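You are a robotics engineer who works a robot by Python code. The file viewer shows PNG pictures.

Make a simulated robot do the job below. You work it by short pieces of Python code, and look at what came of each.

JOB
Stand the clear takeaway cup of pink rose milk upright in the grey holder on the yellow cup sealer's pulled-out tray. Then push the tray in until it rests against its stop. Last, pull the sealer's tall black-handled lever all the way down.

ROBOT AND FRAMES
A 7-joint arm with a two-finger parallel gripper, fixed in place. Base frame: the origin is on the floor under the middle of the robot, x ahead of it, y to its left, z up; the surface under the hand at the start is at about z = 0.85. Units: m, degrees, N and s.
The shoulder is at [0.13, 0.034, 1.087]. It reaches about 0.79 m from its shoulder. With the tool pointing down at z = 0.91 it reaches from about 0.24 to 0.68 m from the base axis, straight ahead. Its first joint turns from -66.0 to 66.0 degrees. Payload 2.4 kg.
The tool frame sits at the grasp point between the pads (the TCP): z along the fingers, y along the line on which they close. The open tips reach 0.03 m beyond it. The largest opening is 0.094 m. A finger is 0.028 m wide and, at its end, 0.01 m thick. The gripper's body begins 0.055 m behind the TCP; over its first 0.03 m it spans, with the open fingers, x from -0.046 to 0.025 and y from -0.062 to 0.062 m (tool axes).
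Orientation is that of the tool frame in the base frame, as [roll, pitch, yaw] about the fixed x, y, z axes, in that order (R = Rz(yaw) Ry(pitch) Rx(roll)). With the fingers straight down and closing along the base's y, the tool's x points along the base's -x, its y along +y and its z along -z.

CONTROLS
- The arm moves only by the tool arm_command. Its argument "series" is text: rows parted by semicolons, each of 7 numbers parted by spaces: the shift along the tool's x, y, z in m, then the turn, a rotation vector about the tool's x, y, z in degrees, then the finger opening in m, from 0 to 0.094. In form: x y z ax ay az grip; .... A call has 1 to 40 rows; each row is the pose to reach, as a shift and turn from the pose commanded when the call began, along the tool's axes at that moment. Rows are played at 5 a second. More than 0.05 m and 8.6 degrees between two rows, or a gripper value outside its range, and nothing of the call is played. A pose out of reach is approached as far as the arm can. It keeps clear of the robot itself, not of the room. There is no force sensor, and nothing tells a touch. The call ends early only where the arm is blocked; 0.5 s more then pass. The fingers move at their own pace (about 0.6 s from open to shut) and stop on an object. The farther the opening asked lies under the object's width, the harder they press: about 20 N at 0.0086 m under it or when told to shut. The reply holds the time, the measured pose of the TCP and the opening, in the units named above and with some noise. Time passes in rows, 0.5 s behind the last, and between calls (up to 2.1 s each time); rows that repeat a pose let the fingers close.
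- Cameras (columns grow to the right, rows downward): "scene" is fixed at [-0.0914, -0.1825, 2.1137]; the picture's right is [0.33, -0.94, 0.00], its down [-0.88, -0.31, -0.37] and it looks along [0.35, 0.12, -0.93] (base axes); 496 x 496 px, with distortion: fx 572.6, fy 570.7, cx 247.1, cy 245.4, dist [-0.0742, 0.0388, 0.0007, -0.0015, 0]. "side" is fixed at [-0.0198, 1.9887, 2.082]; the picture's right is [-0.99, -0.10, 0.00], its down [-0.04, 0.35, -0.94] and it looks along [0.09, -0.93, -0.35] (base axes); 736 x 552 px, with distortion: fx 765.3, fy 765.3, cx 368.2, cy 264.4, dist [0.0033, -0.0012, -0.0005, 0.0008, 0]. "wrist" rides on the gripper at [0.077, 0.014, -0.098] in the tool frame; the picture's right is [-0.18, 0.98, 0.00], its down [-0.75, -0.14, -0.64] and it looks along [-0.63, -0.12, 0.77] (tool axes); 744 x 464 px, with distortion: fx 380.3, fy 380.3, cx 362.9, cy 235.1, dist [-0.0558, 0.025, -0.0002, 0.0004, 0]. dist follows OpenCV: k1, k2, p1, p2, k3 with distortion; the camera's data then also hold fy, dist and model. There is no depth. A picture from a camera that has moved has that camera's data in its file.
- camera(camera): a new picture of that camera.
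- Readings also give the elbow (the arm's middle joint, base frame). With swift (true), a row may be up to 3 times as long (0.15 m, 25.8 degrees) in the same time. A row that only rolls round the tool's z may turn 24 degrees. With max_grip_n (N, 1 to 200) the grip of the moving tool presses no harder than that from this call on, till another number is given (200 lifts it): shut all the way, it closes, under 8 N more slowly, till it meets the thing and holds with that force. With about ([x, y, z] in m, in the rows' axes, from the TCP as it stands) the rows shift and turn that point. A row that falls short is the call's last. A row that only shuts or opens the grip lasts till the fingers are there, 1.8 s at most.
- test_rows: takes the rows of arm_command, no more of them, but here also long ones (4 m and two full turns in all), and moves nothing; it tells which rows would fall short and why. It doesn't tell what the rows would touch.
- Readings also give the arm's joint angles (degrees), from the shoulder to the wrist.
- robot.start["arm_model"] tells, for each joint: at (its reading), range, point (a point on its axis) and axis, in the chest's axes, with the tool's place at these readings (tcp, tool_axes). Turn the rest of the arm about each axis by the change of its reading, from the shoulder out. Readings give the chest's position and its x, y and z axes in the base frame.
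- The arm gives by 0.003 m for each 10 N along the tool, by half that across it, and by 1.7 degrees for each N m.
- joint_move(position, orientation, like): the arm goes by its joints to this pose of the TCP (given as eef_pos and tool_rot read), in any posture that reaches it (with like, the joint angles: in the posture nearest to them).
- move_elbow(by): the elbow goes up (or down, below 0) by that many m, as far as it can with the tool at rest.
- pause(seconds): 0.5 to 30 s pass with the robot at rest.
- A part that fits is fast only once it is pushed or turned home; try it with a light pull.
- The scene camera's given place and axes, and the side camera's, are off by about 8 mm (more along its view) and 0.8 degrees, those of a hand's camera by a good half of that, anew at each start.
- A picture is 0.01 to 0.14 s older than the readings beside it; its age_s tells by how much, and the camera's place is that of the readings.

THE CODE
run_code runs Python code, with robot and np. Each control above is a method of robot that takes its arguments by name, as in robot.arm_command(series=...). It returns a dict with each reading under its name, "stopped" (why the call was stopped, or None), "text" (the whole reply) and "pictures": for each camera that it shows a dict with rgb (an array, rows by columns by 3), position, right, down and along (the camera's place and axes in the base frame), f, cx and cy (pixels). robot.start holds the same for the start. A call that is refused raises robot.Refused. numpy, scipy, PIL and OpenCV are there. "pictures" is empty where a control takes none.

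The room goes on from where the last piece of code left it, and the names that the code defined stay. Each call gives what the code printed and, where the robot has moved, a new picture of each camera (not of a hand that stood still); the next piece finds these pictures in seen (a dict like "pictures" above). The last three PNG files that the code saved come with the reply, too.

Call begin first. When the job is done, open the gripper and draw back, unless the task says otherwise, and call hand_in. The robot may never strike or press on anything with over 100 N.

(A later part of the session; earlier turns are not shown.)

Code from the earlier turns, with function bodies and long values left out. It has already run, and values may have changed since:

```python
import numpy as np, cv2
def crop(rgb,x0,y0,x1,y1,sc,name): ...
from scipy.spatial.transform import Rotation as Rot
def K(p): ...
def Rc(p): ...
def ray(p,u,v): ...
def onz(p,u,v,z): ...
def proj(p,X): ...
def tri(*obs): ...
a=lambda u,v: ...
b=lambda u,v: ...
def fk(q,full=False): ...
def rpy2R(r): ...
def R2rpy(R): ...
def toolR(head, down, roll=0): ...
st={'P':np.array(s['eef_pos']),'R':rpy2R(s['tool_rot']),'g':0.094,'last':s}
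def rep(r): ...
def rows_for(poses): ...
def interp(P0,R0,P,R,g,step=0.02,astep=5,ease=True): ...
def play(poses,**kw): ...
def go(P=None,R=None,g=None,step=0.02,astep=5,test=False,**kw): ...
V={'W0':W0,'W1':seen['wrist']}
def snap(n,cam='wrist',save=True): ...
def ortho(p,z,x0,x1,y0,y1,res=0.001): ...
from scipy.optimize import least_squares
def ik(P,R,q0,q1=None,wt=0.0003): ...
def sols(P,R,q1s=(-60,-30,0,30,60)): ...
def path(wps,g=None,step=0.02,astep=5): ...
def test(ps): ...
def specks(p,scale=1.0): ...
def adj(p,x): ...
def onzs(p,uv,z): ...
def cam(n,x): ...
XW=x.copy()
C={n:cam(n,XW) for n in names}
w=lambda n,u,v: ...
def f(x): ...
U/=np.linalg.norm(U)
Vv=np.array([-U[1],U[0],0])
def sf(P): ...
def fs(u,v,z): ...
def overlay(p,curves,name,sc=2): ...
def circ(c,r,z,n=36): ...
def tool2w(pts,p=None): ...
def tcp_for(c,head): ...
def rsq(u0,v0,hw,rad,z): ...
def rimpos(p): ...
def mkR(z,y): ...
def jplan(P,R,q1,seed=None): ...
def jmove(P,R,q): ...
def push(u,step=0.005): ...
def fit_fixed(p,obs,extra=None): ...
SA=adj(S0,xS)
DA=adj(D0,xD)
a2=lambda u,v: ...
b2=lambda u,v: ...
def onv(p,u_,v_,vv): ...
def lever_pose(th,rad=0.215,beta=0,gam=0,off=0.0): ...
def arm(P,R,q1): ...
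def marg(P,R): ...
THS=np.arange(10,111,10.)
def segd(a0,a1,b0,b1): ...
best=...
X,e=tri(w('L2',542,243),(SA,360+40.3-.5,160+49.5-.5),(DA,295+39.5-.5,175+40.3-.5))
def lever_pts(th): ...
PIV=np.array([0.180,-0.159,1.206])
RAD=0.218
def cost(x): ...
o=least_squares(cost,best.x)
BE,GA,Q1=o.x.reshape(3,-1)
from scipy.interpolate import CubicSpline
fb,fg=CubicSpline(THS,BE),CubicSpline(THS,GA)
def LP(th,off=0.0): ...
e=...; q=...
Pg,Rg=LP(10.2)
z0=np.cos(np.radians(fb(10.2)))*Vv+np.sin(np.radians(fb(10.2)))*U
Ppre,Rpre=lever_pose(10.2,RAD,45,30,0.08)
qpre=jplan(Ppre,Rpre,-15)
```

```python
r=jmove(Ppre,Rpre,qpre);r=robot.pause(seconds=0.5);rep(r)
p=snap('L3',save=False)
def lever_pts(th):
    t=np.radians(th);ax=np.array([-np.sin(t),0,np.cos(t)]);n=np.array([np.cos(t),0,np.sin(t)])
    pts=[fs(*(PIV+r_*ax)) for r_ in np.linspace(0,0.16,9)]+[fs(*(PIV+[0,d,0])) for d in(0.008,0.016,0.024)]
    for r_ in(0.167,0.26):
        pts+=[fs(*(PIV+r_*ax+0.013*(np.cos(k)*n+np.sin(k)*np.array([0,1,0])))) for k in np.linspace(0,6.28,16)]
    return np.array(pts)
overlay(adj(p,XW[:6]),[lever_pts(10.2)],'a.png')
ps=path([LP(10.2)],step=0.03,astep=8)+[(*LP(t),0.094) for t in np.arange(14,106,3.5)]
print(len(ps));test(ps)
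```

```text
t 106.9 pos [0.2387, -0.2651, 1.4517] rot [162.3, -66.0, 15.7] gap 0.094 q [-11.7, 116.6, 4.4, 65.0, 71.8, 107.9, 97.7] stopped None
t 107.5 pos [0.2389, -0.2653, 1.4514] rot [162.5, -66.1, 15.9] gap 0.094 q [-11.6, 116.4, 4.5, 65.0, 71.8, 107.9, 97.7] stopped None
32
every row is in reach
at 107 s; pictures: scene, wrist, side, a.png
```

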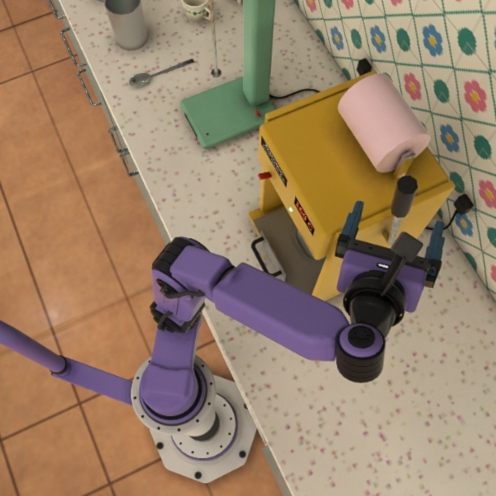

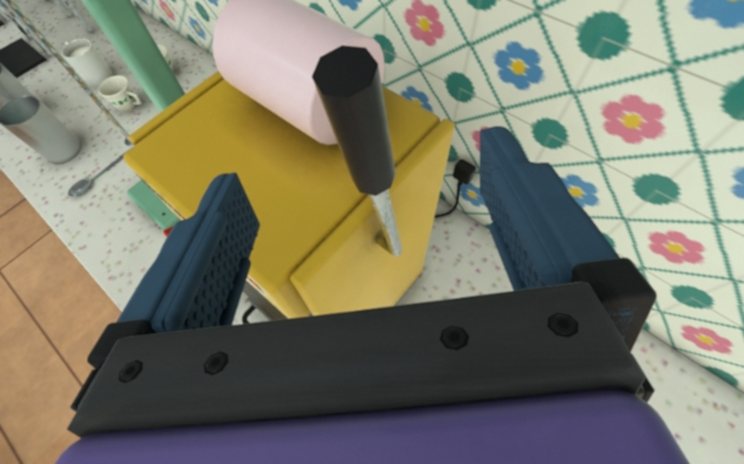

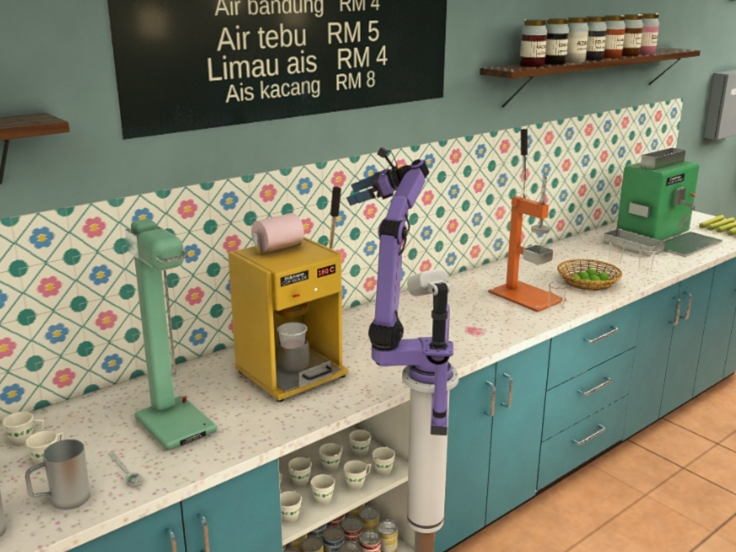

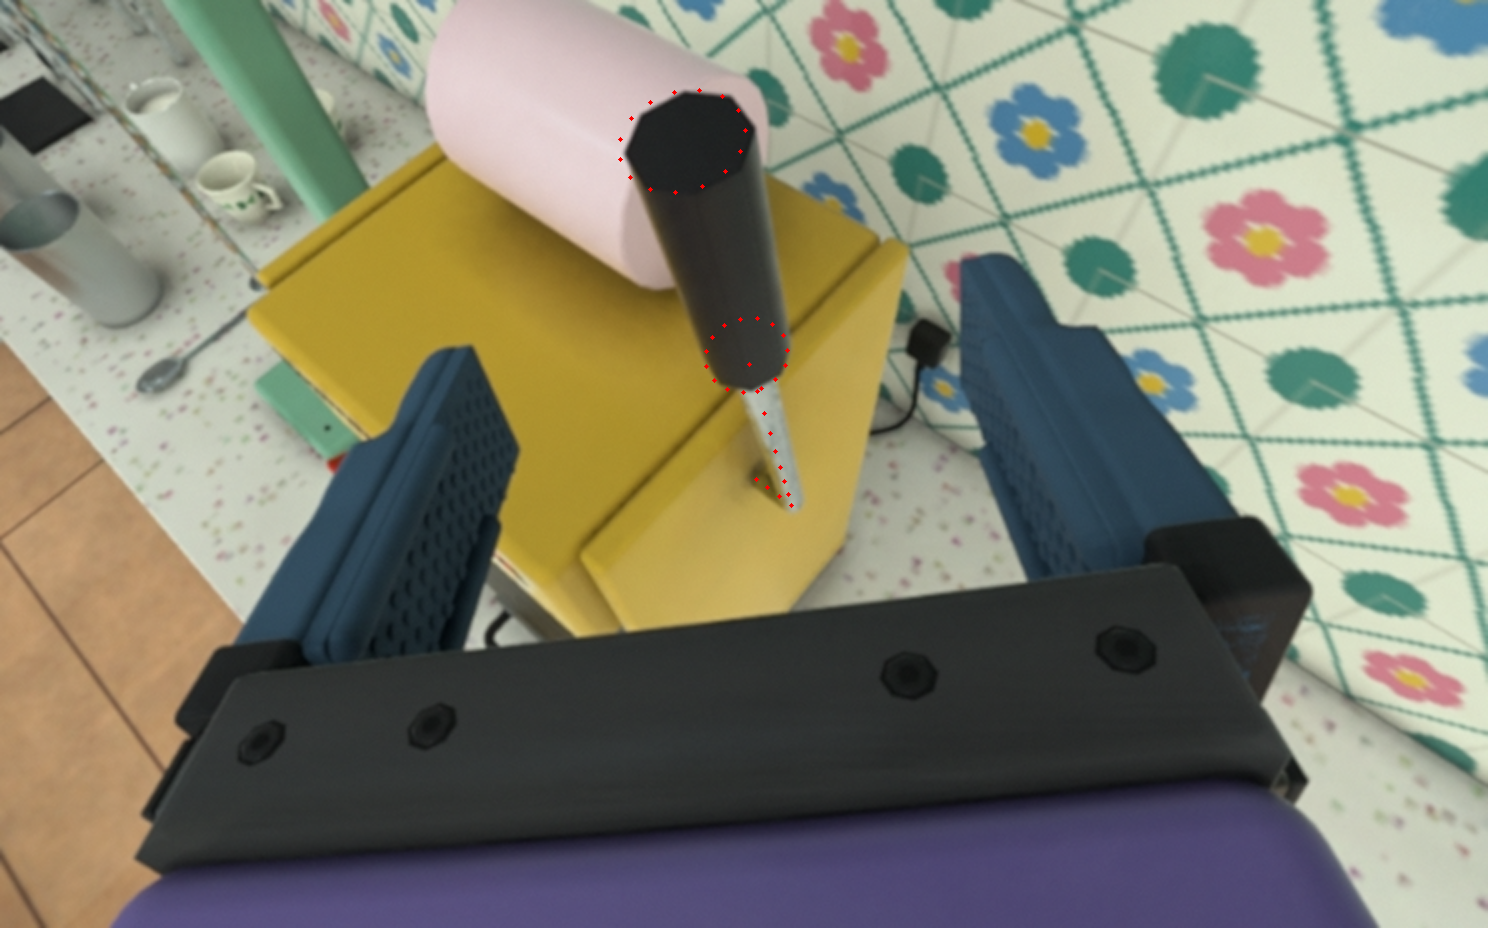

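```python
OFF=0.003
r=play(path([LP(10.2,OFF)],step=0.01,astep=3))
GL=0.027
r=play([(st['P'],st['R'],GL)]*5,max_grip_n=200)
p=snap('L4',save=False);overlay(adj(p,XW[:6]),[lever_pts(10.2)],'a.png')
```

```text
t 109.9 pos [0.3109, -0.2711, 1.4224] rot [163.5, -56.7, 27.9] gap 0.094 q [-12.7, 100.4, 12.1, 55.5, 61.9, 106.6, 95.9] stopped None
t 111.6 pos [0.3104, -0.2706, 1.4222] rot [163.4, -56.7, 28.1] gap 0.0321 q [-12.8, 100.5, 12.0, 55.7, 61.9, 106.5, 95.9] stopped None
at 112 s; pictures: scene, wrist, side, a.png
```

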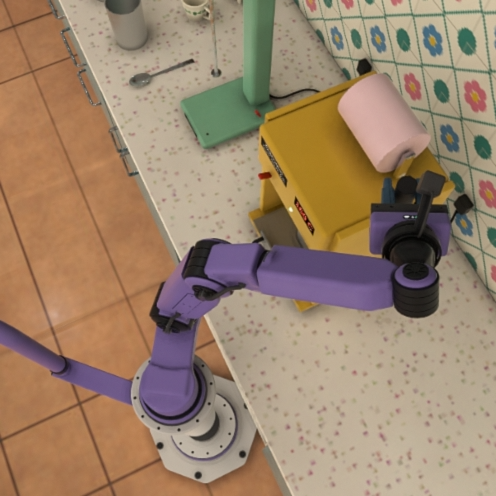

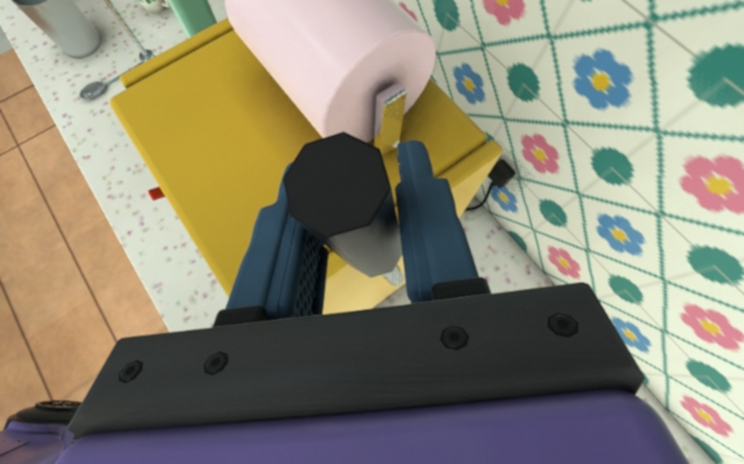

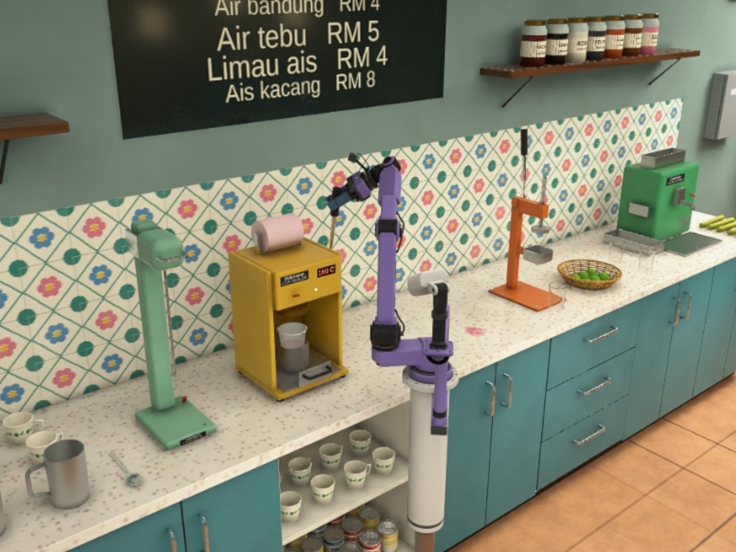

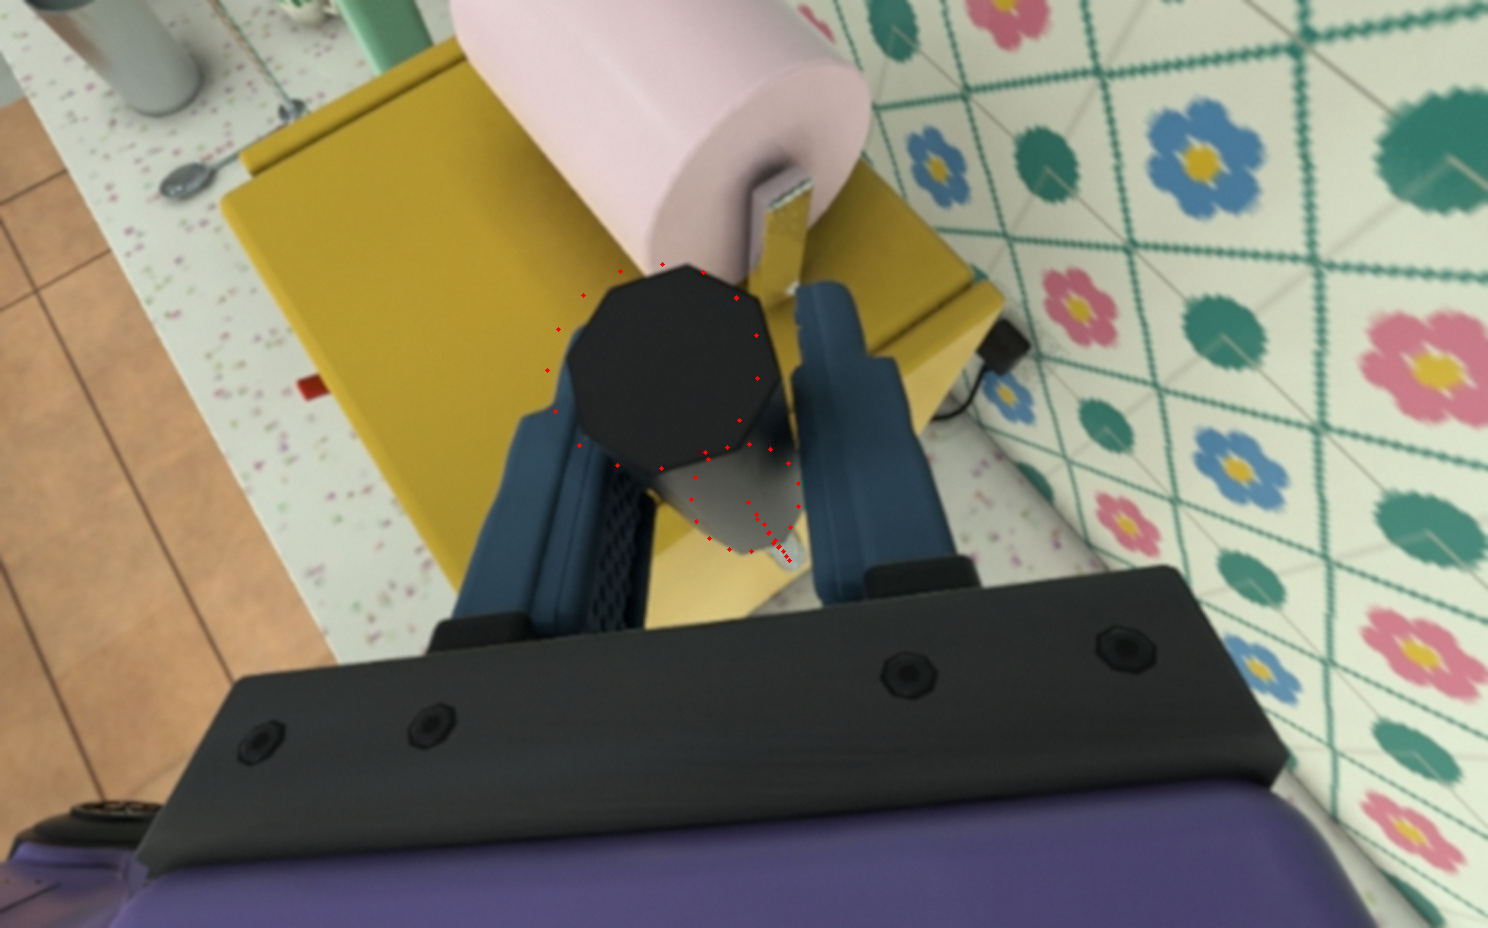

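```python
r=robot.pause(seconds=0.6);rep(r)
TH=10.2
def lev_err(r):
    d=sf(r['eef_pos'])-sf(st['P']);t=np.radians(TH);ax=np.array([-np.sin(t),0,np.cos(t)]);n=np.array([np.cos(t),0,np.sin(t)])
    return np.array([d@n,d@ax,d[1]])*1000
def pull(th,step=1.2,g=None):
    global TH
    n=max(1,int(np.ceil(abs(th-TH)/step)));ps=[(*LP(t,OFF),GL if g is None else g) for t in np.linspace(TH,th,n+1)[1:]]
    ps.append(ps[-1]);r=play(ps);TH=th;e=lev_err(r);print('   th',th,'lag/axial/side mm',e.round(1),'gap',r['finger_gap']);return r,e
r,e=pull(12.5)
p=snap('L5',save=False);overlay(adj(p,XW[:6]),[lever_pts(TH)],'a.png')
```

```text
t 112.2 pos [0.3104, -0.2706, 1.4222] rot [163.4, -56.7, 28.1] gap 0.0321 q [-12.8, 100.5, 12.0, 55.7, 61.9, 106.5, 95.9] stopped None
t 113.2 pos [0.3037, -0.2638, 1.4206] rot [160.2, -55.6, 31.0] gap 0.0321 q [-13.9, 102.6, 10.3, 58.1, 61.5, 106.3, 92.6] stopped None
   th 12.5 lag/axial/side mm [-0.5  0.3  0.2] gap 0.0321
at 113 s; pictures: scene, wrist, side, a.png
```

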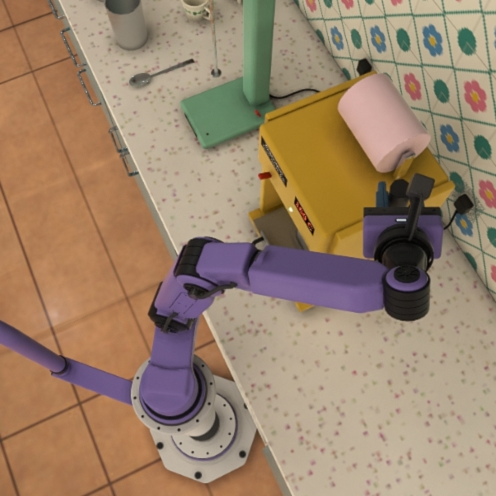

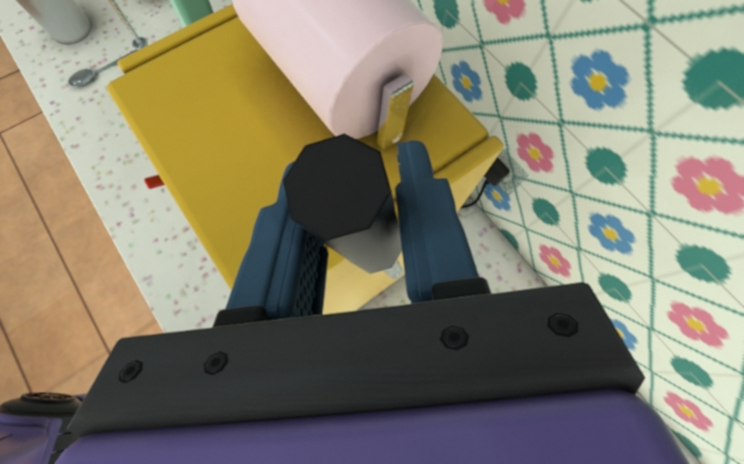

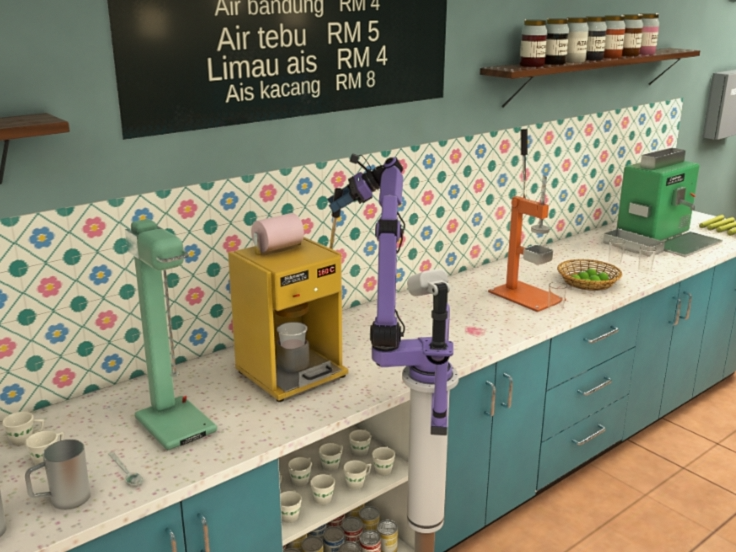

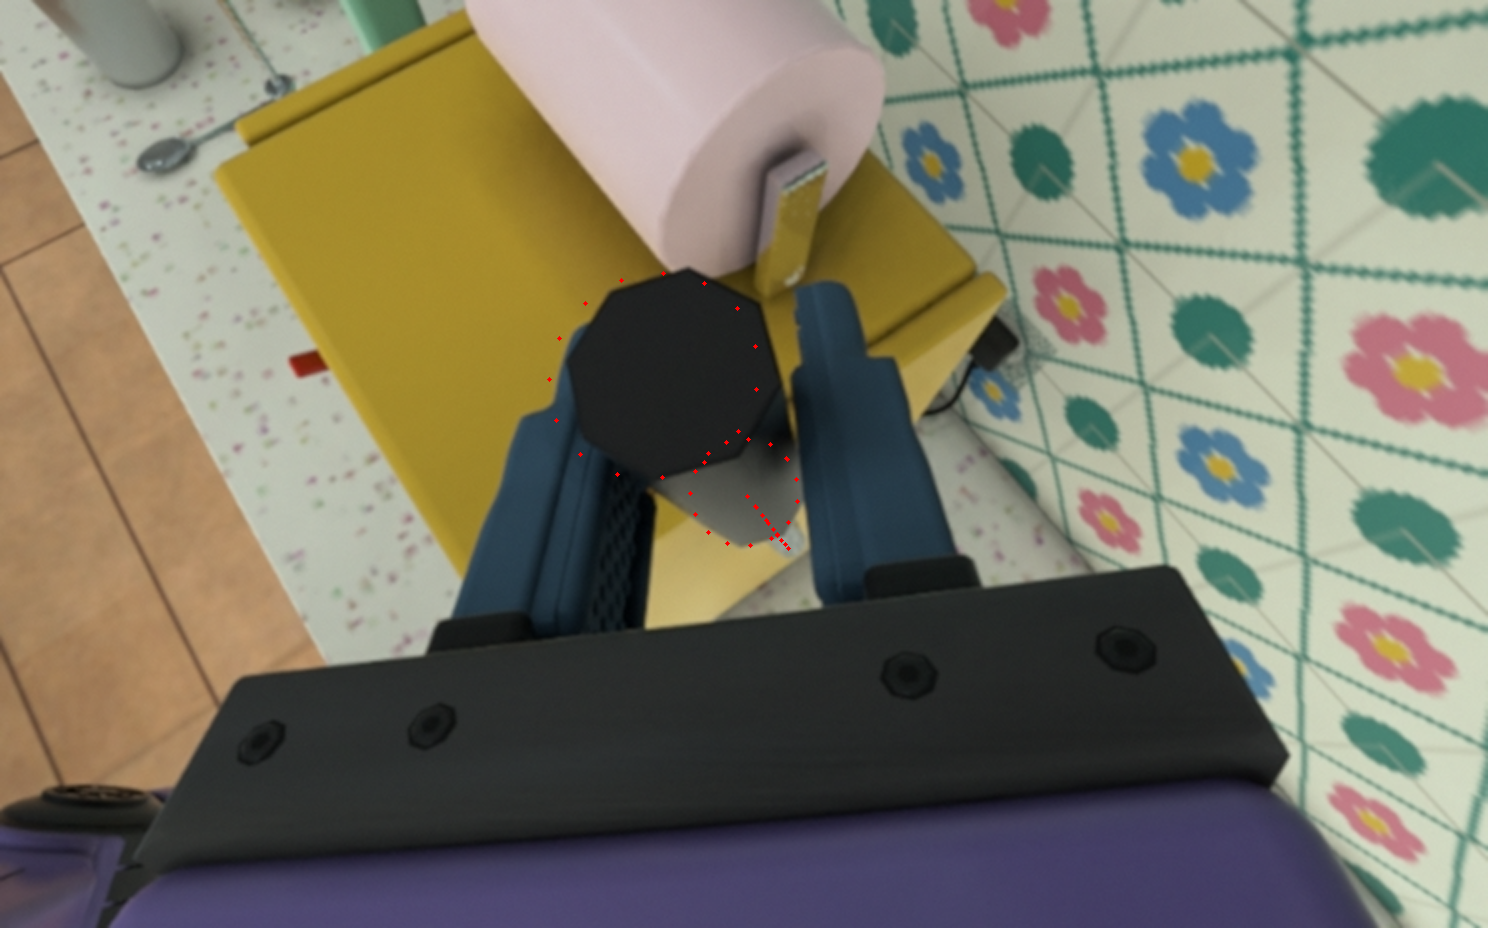

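```python
for th in(18,25,32,40):
    r,e=pull(th)
    if np.abs(e).max()>3.5 or r['stopped']: break
p=snap('L5',save=False);overlay(adj(p,XW[:6]),[lever_pts(TH)],'a.png')
p=snap('D1','side',save=False);crop(p['rgb'],240,160,420,400,4,'b.png')
```

```text
t 114.6 pos [0.2899, -0.2507, 1.4156] rot [152.4, -52.8, 40.1] gap 0.0323 q [-16.0, 107.1, 7.2, 63.3, 61.0, 106.7, 83.6] stopped None
   th 18 lag/axial/side mm [ 0.8  0.4 -0.4] gap 0.0323
t 116.3 pos [0.2723, -0.2334, 1.4046] rot [144.0, -47.9, 49.8] gap 0.0326 q [-18.5, 112.5, 3.2, 69.9, 60.0, 106.9, 71.5] stopped None
   th 25 lag/axial/side mm [ 0.4 -0.9 -0.7] gap 0.0326
t 117.9 pos [0.2558, -0.2164, 1.3921] rot [137.2, -41.0, 59.4] gap 0.0326 q [-20.6, 117.6, -0.3, 76.2, 58.6, 107.4, 57.5] stopped None
   th 32 lag/axial/side mm [ 0.1 -0.6 -0.5] gap 0.0326
t 119.7 pos [0.2386, -0.1992, 1.3749] rot [131.8, -30.5, 70.2] gap 0.0326 q [-18.2, 119.3, -5.4, 84.7, 56.4, 108.9, 38.2] stopped None
   th 40 lag/axial/side mm [ 0.6 -0.3 -0.6] gap 0.0326
at 120 s; pictures: scene, wrist, side, a.png, b.png
```

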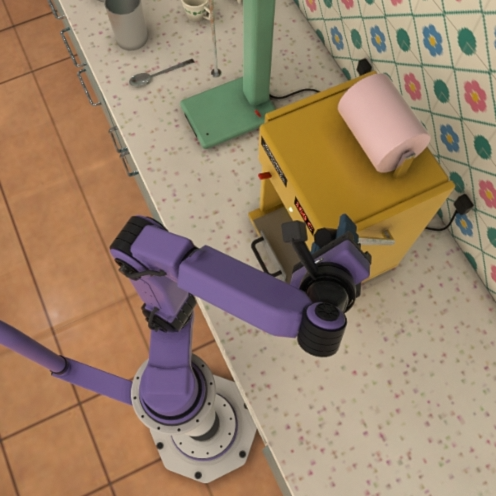

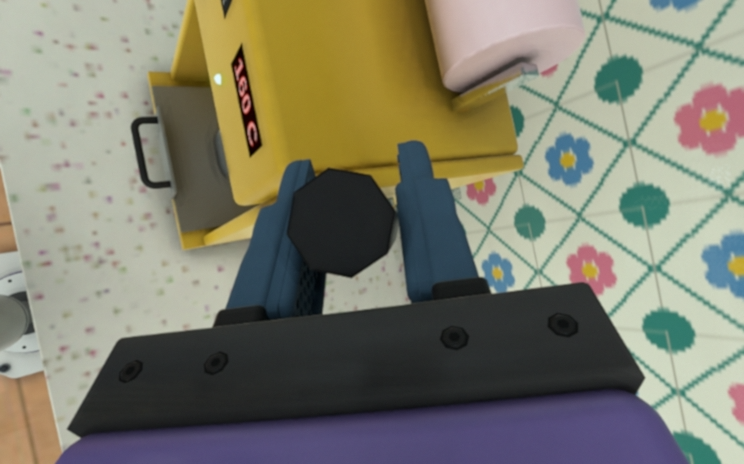

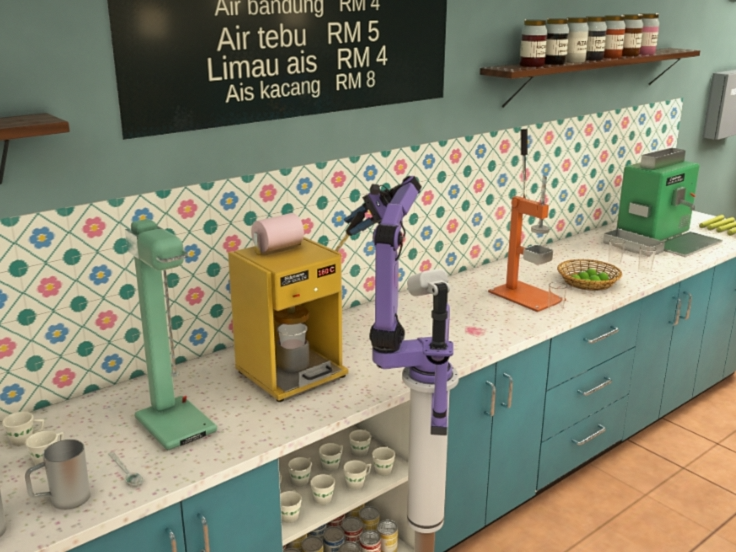

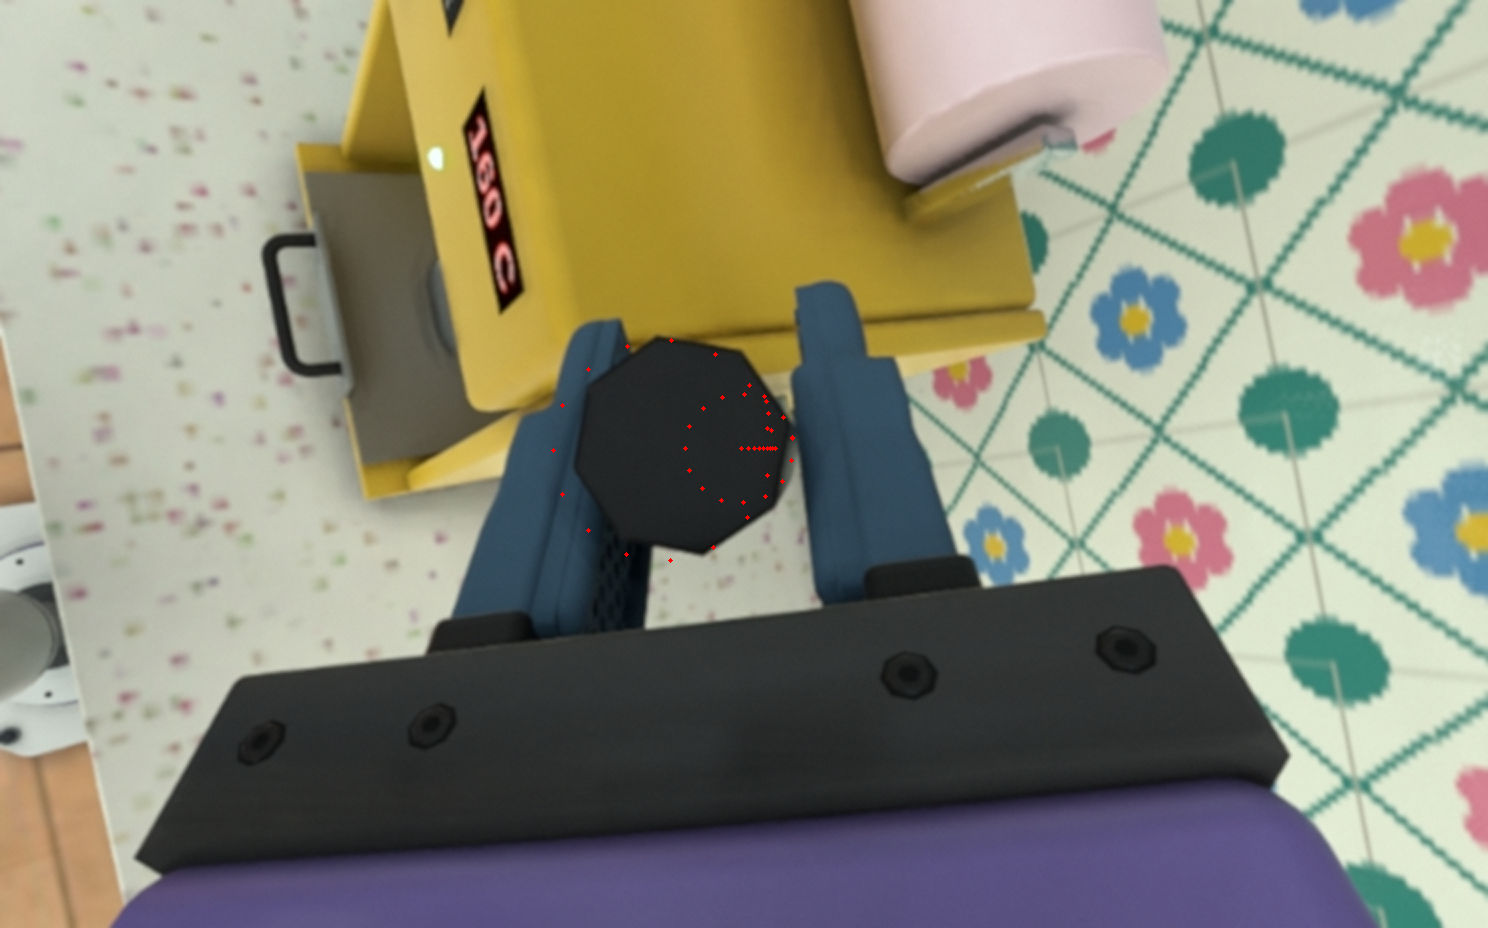

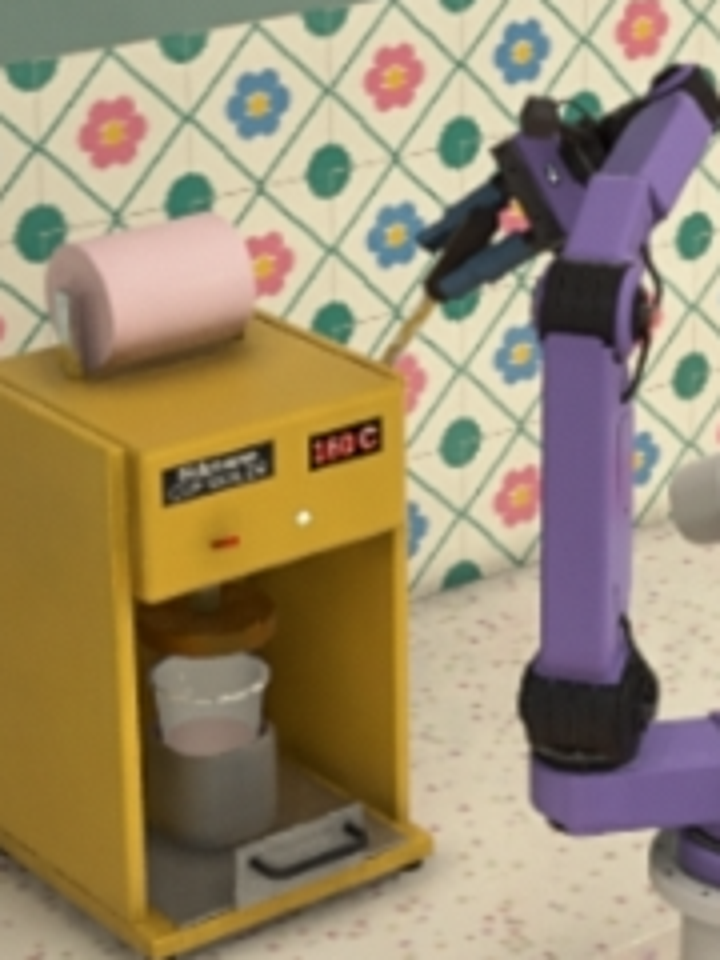

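```python
for th in(45,50,54,57,60,62,64,66):
    r,e=pull(th,1.0)
    if np.abs(e).max()>3.5 or r['stopped'] or r['finger_gap']>0.036: break
p=snap('L5',save=False);overlay(adj(p,XW[:6]),[lever_pts(TH)],'a.png')
p=snap('D1','side',save=False);crop(p['rgb'],240,160,420,400,4,'b.png')
```

```text
t 120.9 pos [0.2285, -0.1889, 1.3596] rot [130.4, -22.5, 76.8] gap 0.0326 q [-15.8, 119.5, -8.3, 89.4, 54.0, 110.2, 24.6] stopped None
   th 45 lag/axial/side mm [-1.5 -1.9 -0.5] gap 0.0326
t 122.2 pos [0.2201, -0.1796, 1.3473] rot [130.2, -13.9, 82.4] gap 0.0325 q [-17.2, 122.2, -10.2, 92.8, 51.3, 109.3, 11.9] stopped None
   th 50 lag/axial/side mm [-0.2 -0.9  0. ] gap 0.0325
t 123.3 pos [0.2128, -0.1723, 1.3355] rot [130.4, -7.7, 87.1] gap 0.0325 q [-15.7, 122.8, -12.4, 96.8, 49.6, 109.4, 0.9] stopped None
   th 54 lag/axial/side mm [-0.7 -0.  -0.1] gap 0.0325
t 124.2 pos [0.2082, -0.1682, 1.3264] rot [130.7, -3.5, 90.2] gap 0.0321 q [-16.6, 124.5, -13.1, 99.0, 48.3, 108.7, -6.2] stopped None
   th 57 lag/axial/side mm [-0.3 -0.1 -0.5] gap 0.0321
t 125.2 pos [0.2044, -0.1644, 1.3169] rot [130.6, 0.2, 92.8] gap 0.0321 q [-17.3, 126.5, -14.0, 101.8, 47.8, 107.8, -13.2] stopped None
   th 60 lag/axial/side mm [ 0.2 -0.5 -0.5] gap 0.0321
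t 126.0 pos [0.203, -0.162, 1.3088] rot [131.1, 2.2, 94.8] gap 0.0321 q [-12.6, 124.1, -16.1, 104.8, 46.7, 109.1, -18.3] stopped None
   th 62 lag/axial/side mm [-0.6 -2.   0.2] gap 0.0321
t 126.8 pos [0.1994, -0.1588, 1.3041] rot [130.6, 3.8, 96.3] gap 0.0321 q [-13.1, 125.4, -16.2, 106.5, 46.5, 108.8, -22.3] stopped None
   th 64 lag/axial/side mm [ 0.6  0.1 -0.1] gap 0.0321
t 127.5 pos [0.1971, -0.1564, 1.2958] rot [130.7, 5.3, 97.8] gap 0.0321 q [-13.5, 126.3, -16.2, 108.0, 46.0, 108.5, -26.0] stopped None
   th 66 lag/axial/side mm [-0.7 -0.4  0. ] gap 0.0321
at 128 s; pictures: scene, wrist, side, a.png, b.png
```

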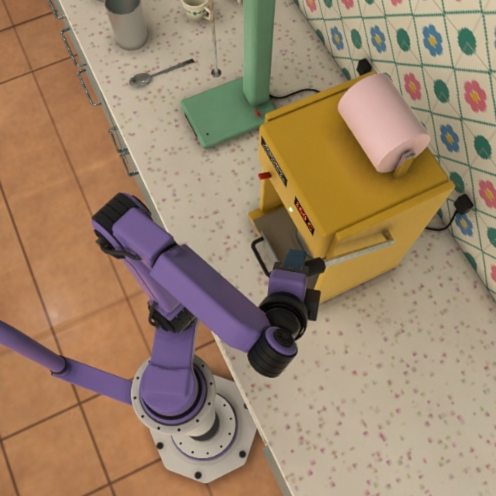

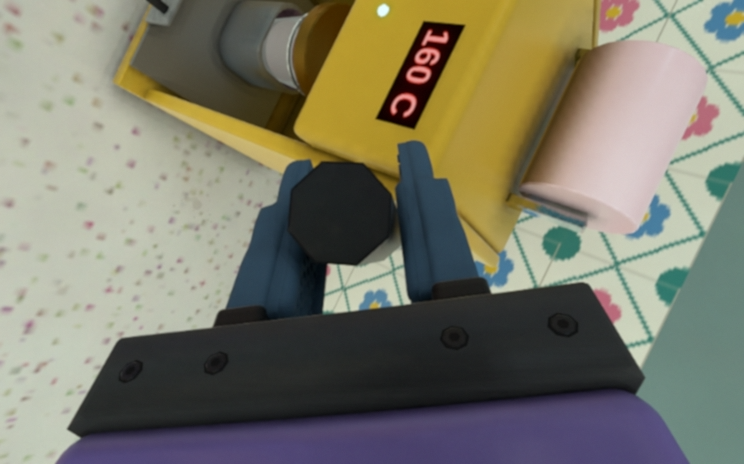

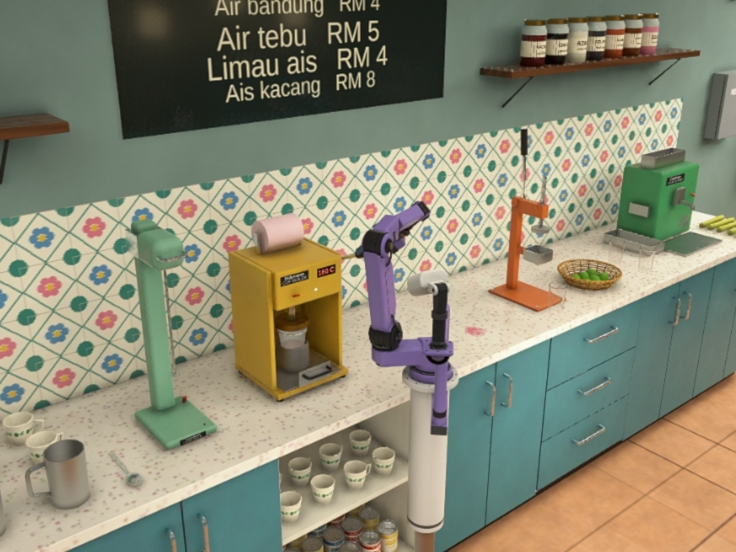

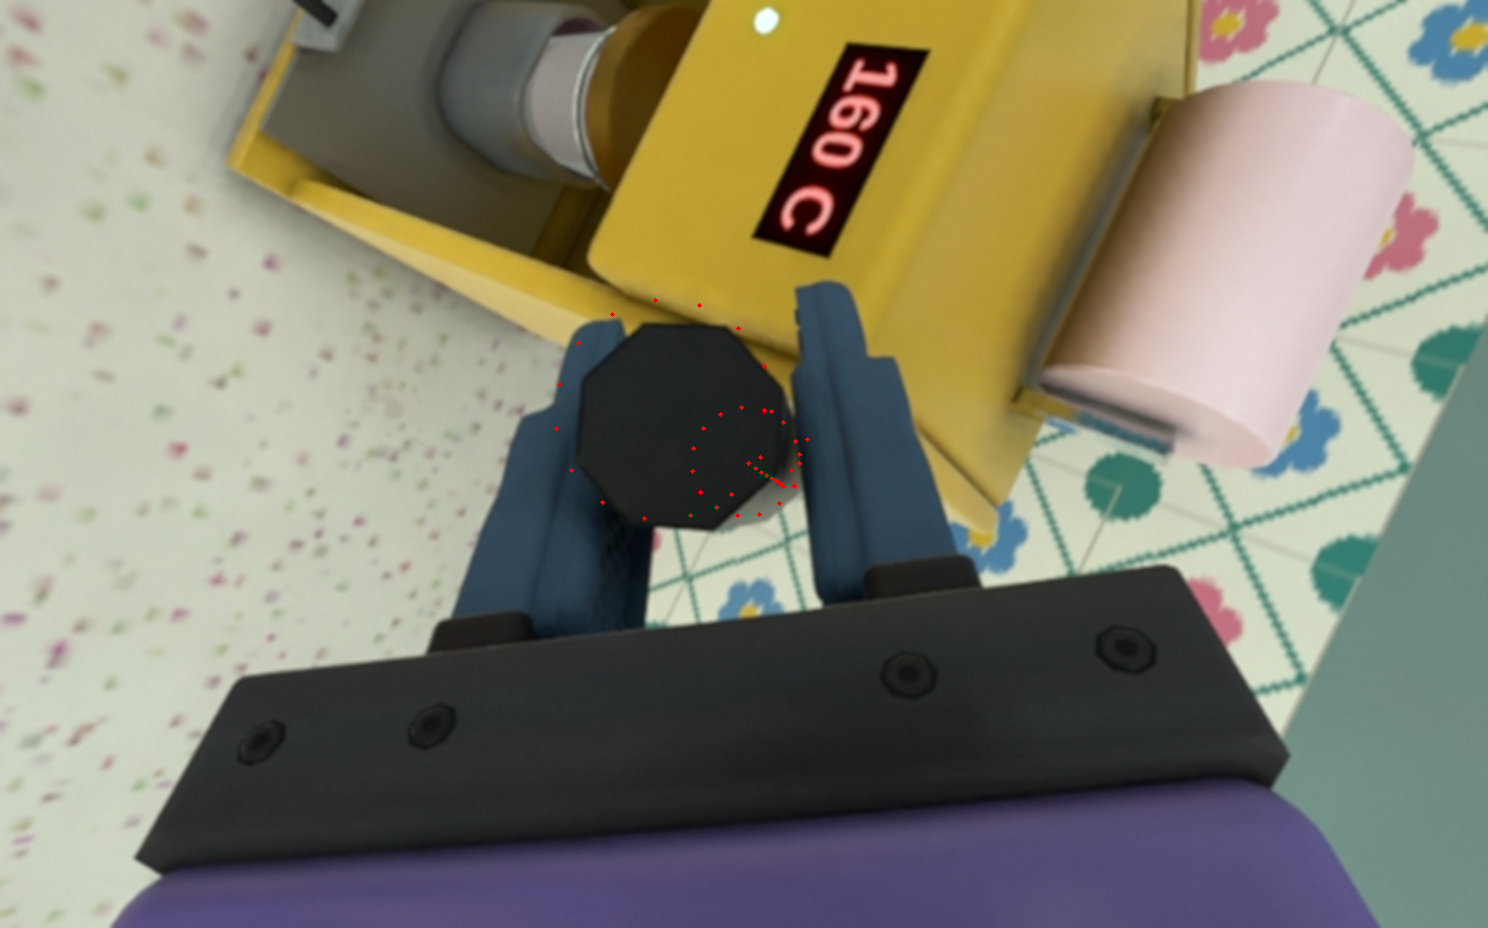

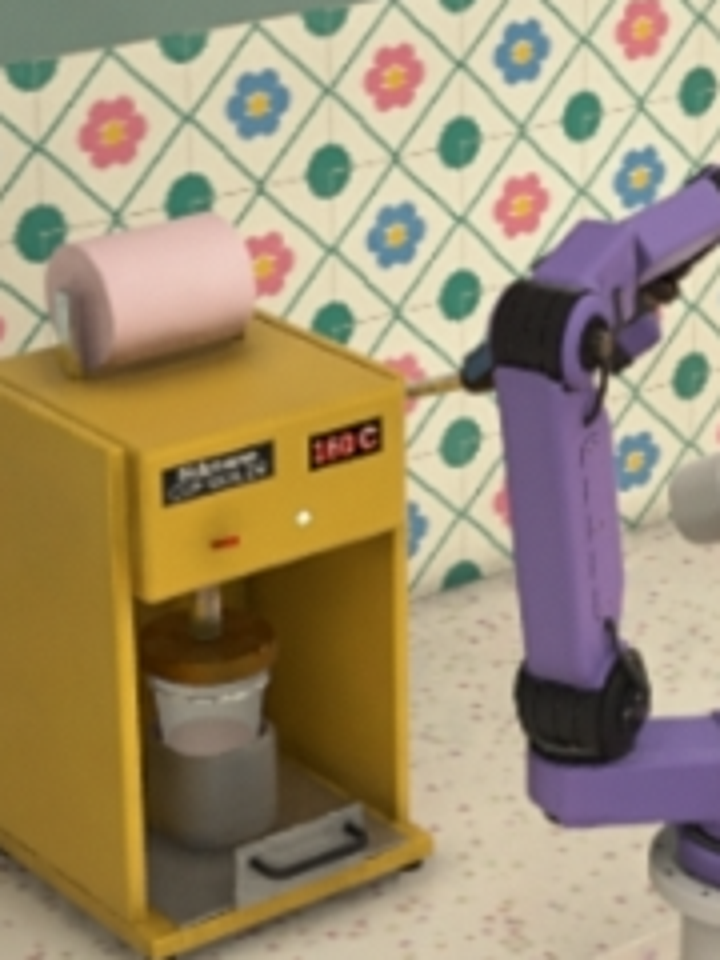

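```python
for th in np.arange(67.5,96,1.5):
    r,e=pull(float(th),0.75)
    if e[0]>2.8 or np.abs(e[1:]).max()>4 or r['stopped'] or r['finger_gap']>0.036: break
p=snap('L5',save=False);overlay(adj(p,XW[:6]),[lever_pts(TH)],'a.png')
p=snap('D1','side',save=False);crop(p['rgb'],240,160,420,400,4,'b.png')
```

```text
t 128.2 pos [0.1956, -0.1552, 1.2919] rot [130.1, 5.8, 99.0] gap 0.0321 q [-13.8, 127.1, -16.0, 109.2, 45.9, 108.4, -28.6] stopped None
   th 67.5 lag/axial/side mm [ 0.6 -0.1 -0.2] gap 0.0321
t 128.9 pos [0.1958, -0.1542, 1.2863] rot [130.1, 6.7, 100.2] gap 0.0321 q [-14.1, 127.7, -15.7, 110.3, 45.4, 108.2, -31.0] stopped None
   th 69.0 lag/axial/side mm [ 0.9 -1.7  0.7] gap 0.0321
t 129.8 pos [0.1934, -0.1506, 1.2819] rot [129.7, 7.2, 101.3] gap 0.0321 q [-14.4, 128.4, -15.4, 111.5, 45.3, 108.1, -33.6] stopped None
   th 70.5 lag/axial/side mm [1.  0.8 1.5] gap 0.0321
t 130.6 pos [0.1928, -0.1508, 1.276] rot [129.4, 7.7, 102.5] gap 0.0321 q [-10.6, 126.3, -16.5, 113.6, 44.4, 109.2, -36.8] stopped None
   th 72.0 lag/axial/side mm [ 1.1 -0.9  1. ] gap 0.0321
t 131.3 pos [0.1922, -0.1492, 1.2702] rot [129.0, 8.2, 103.7] gap 0.0321 q [-10.9, 126.8, -16.0, 114.7, 44.0, 109.0, -39.3] stopped None
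   th 73.5 lag/axial/side mm [ 0.8 -1.1  1.7] gap 0.0321
t 132.2 pos [0.1906, -0.1483, 1.2641] rot [128.3, 8.8, 105.0] gap 0.0321 q [-11.2, 127.2, -15.3, 115.6, 43.7, 109.0, -41.6] stopped None
   th 75.0 lag/axial/side mm [ 0.1 -1.   1.3] gap 0.0321
t 133.1 pos [0.19, -0.1461, 1.2588] rot [127.8, 8.9, 106.1] gap 0.0321 q [-11.5, 127.4, -14.6, 116.5, 43.4, 108.9, -43.5] stopped None
   th 76.5 lag/axial/side mm [ 0.2 -0.4  2.5] gap 0.0321
t 134.0 pos [0.1897, -0.1448, 1.2523] rot [127.2, 9.2, 107.1] gap 0.0321 q [-9.7, 126.6, -14.6, 118.2, 42.7, 109.2, -46.4] stopped None
   th 78.0 lag/axial/side mm [-0.7 -0.7  3.2] gap 0.0321
t 134.7 pos [0.1893, -0.1451, 1.2482] rot [126.6, 9.7, 107.8] gap 0.0321 q [-9.9, 127.0, -14.1, 119.1, 42.6, 108.9, -48.2] stopped None
   th 79.5 lag/axial/side mm [ 1.  -1.4  2.7] gap 0.0321
t 135.4 pos [0.1884, -0.1435, 1.2412] rot [125.9, 10.2, 108.8] gap 0.0321 q [-7.8, 125.8, -14.1, 121.0, 41.9, 109.2, -51.0] stopped None
   th 81.0 lag/axial/side mm [-0.5 -0.8  3.3] gap 0.0321
t 136.4 pos [0.1888, -0.1419, 1.2366] rot [125.1, 10.5, 109.7] gap 0.0326 q [-8.0, 126.1, -13.2, 121.9, 41.6, 108.9, -53.1] stopped None
   th 82.5 lag/axial/side mm [ 0.5 -0.6  4.7] gap 0.0326
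at 136 s; pictures: scene, wrist, side, a.png, b.png
```

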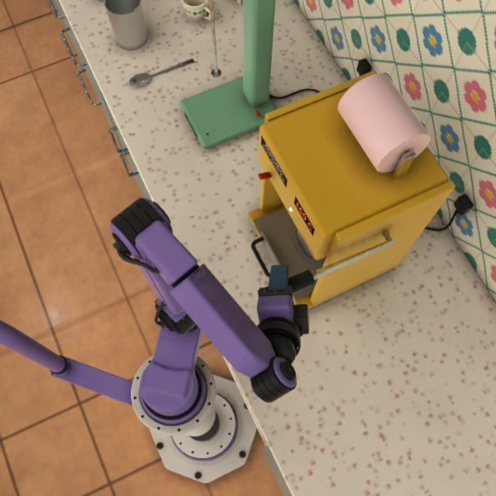

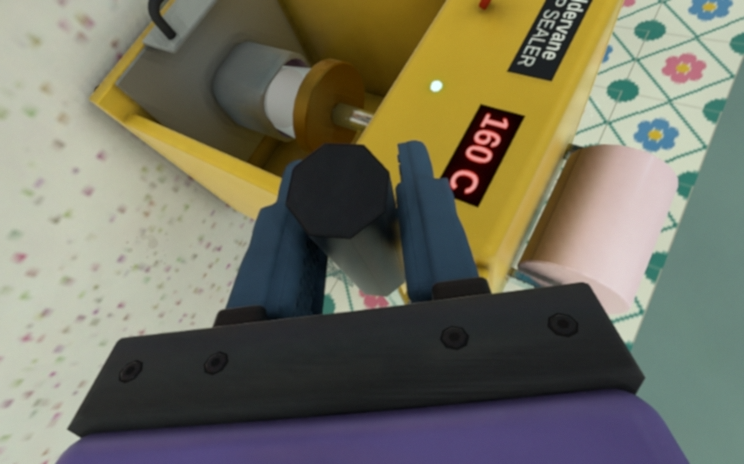

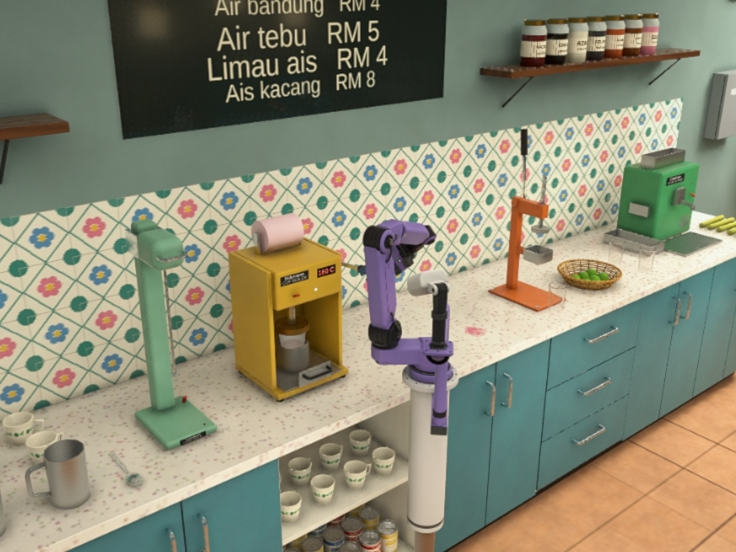

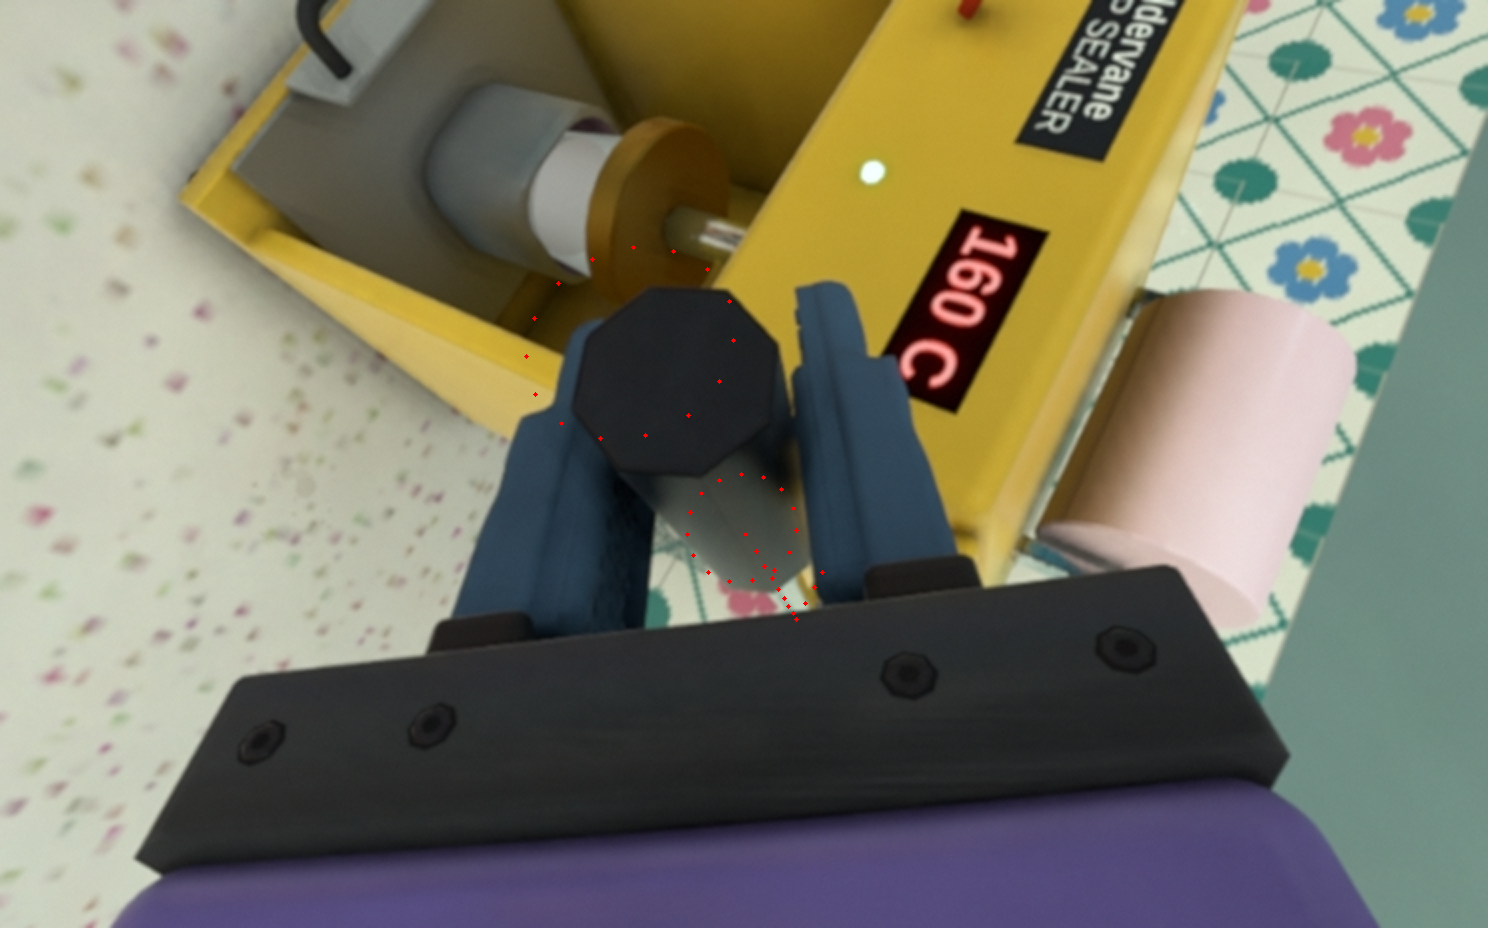

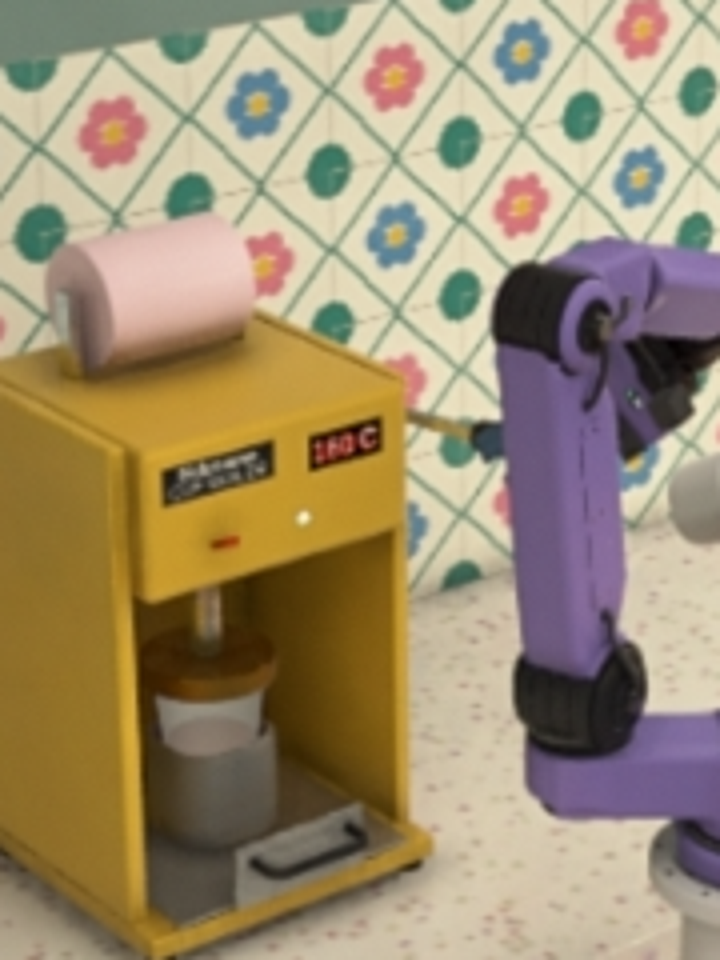

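```python
print(np.degrees(Rot.from_matrix(st['R'].T@rpy2R(r['tool_rot'])).as_rotvec()))
r=play([(st['P']+0.002*Vv,st['R'],GL),(st['P']+0.004*Vv,st['R'],GL),(st['P']+0.004*Vv,st['R'],GL)])
print(lev_err(r),np.degrees(Rot.from_matrix(st['R'].T@rpy2R(r['tool_rot'])).as_rotvec()))
P_a,R_a,TH_a=st['P'].copy(),st['R'].copy(),TH
PW=fs(*PIV)
def LR(th):
    Q=Rot.from_rotvec(-Vv*np.radians(th-TH_a)).as_matrix();return PW+Q@(P_a-PW),Q@R_a
print(sf(LR(90)[0]),sf(LP(90)[0]))
test([(*LR(t),GL) for t in np.arange(83,102,1.0)])
```

```text
[ 0.2417 -0.0709  0.0794]
t 137.0 pos [0.1888, -0.1418, 1.2363] rot [125.1, 10.6, 109.7] gap 0.0325 q [-8.0, 126.1, -13.2, 122.0, 41.7, 108.9, -53.2] stopped None
[ 0.2406 -0.6116  0.7927] [ 0.2418 -0.1282 -0.0025]
[-0.0395 -0.1571  1.2075] [-0.038 -0.159  1.206]
every row is in reach
at 137 s; pictures: scene, wrist, side
```

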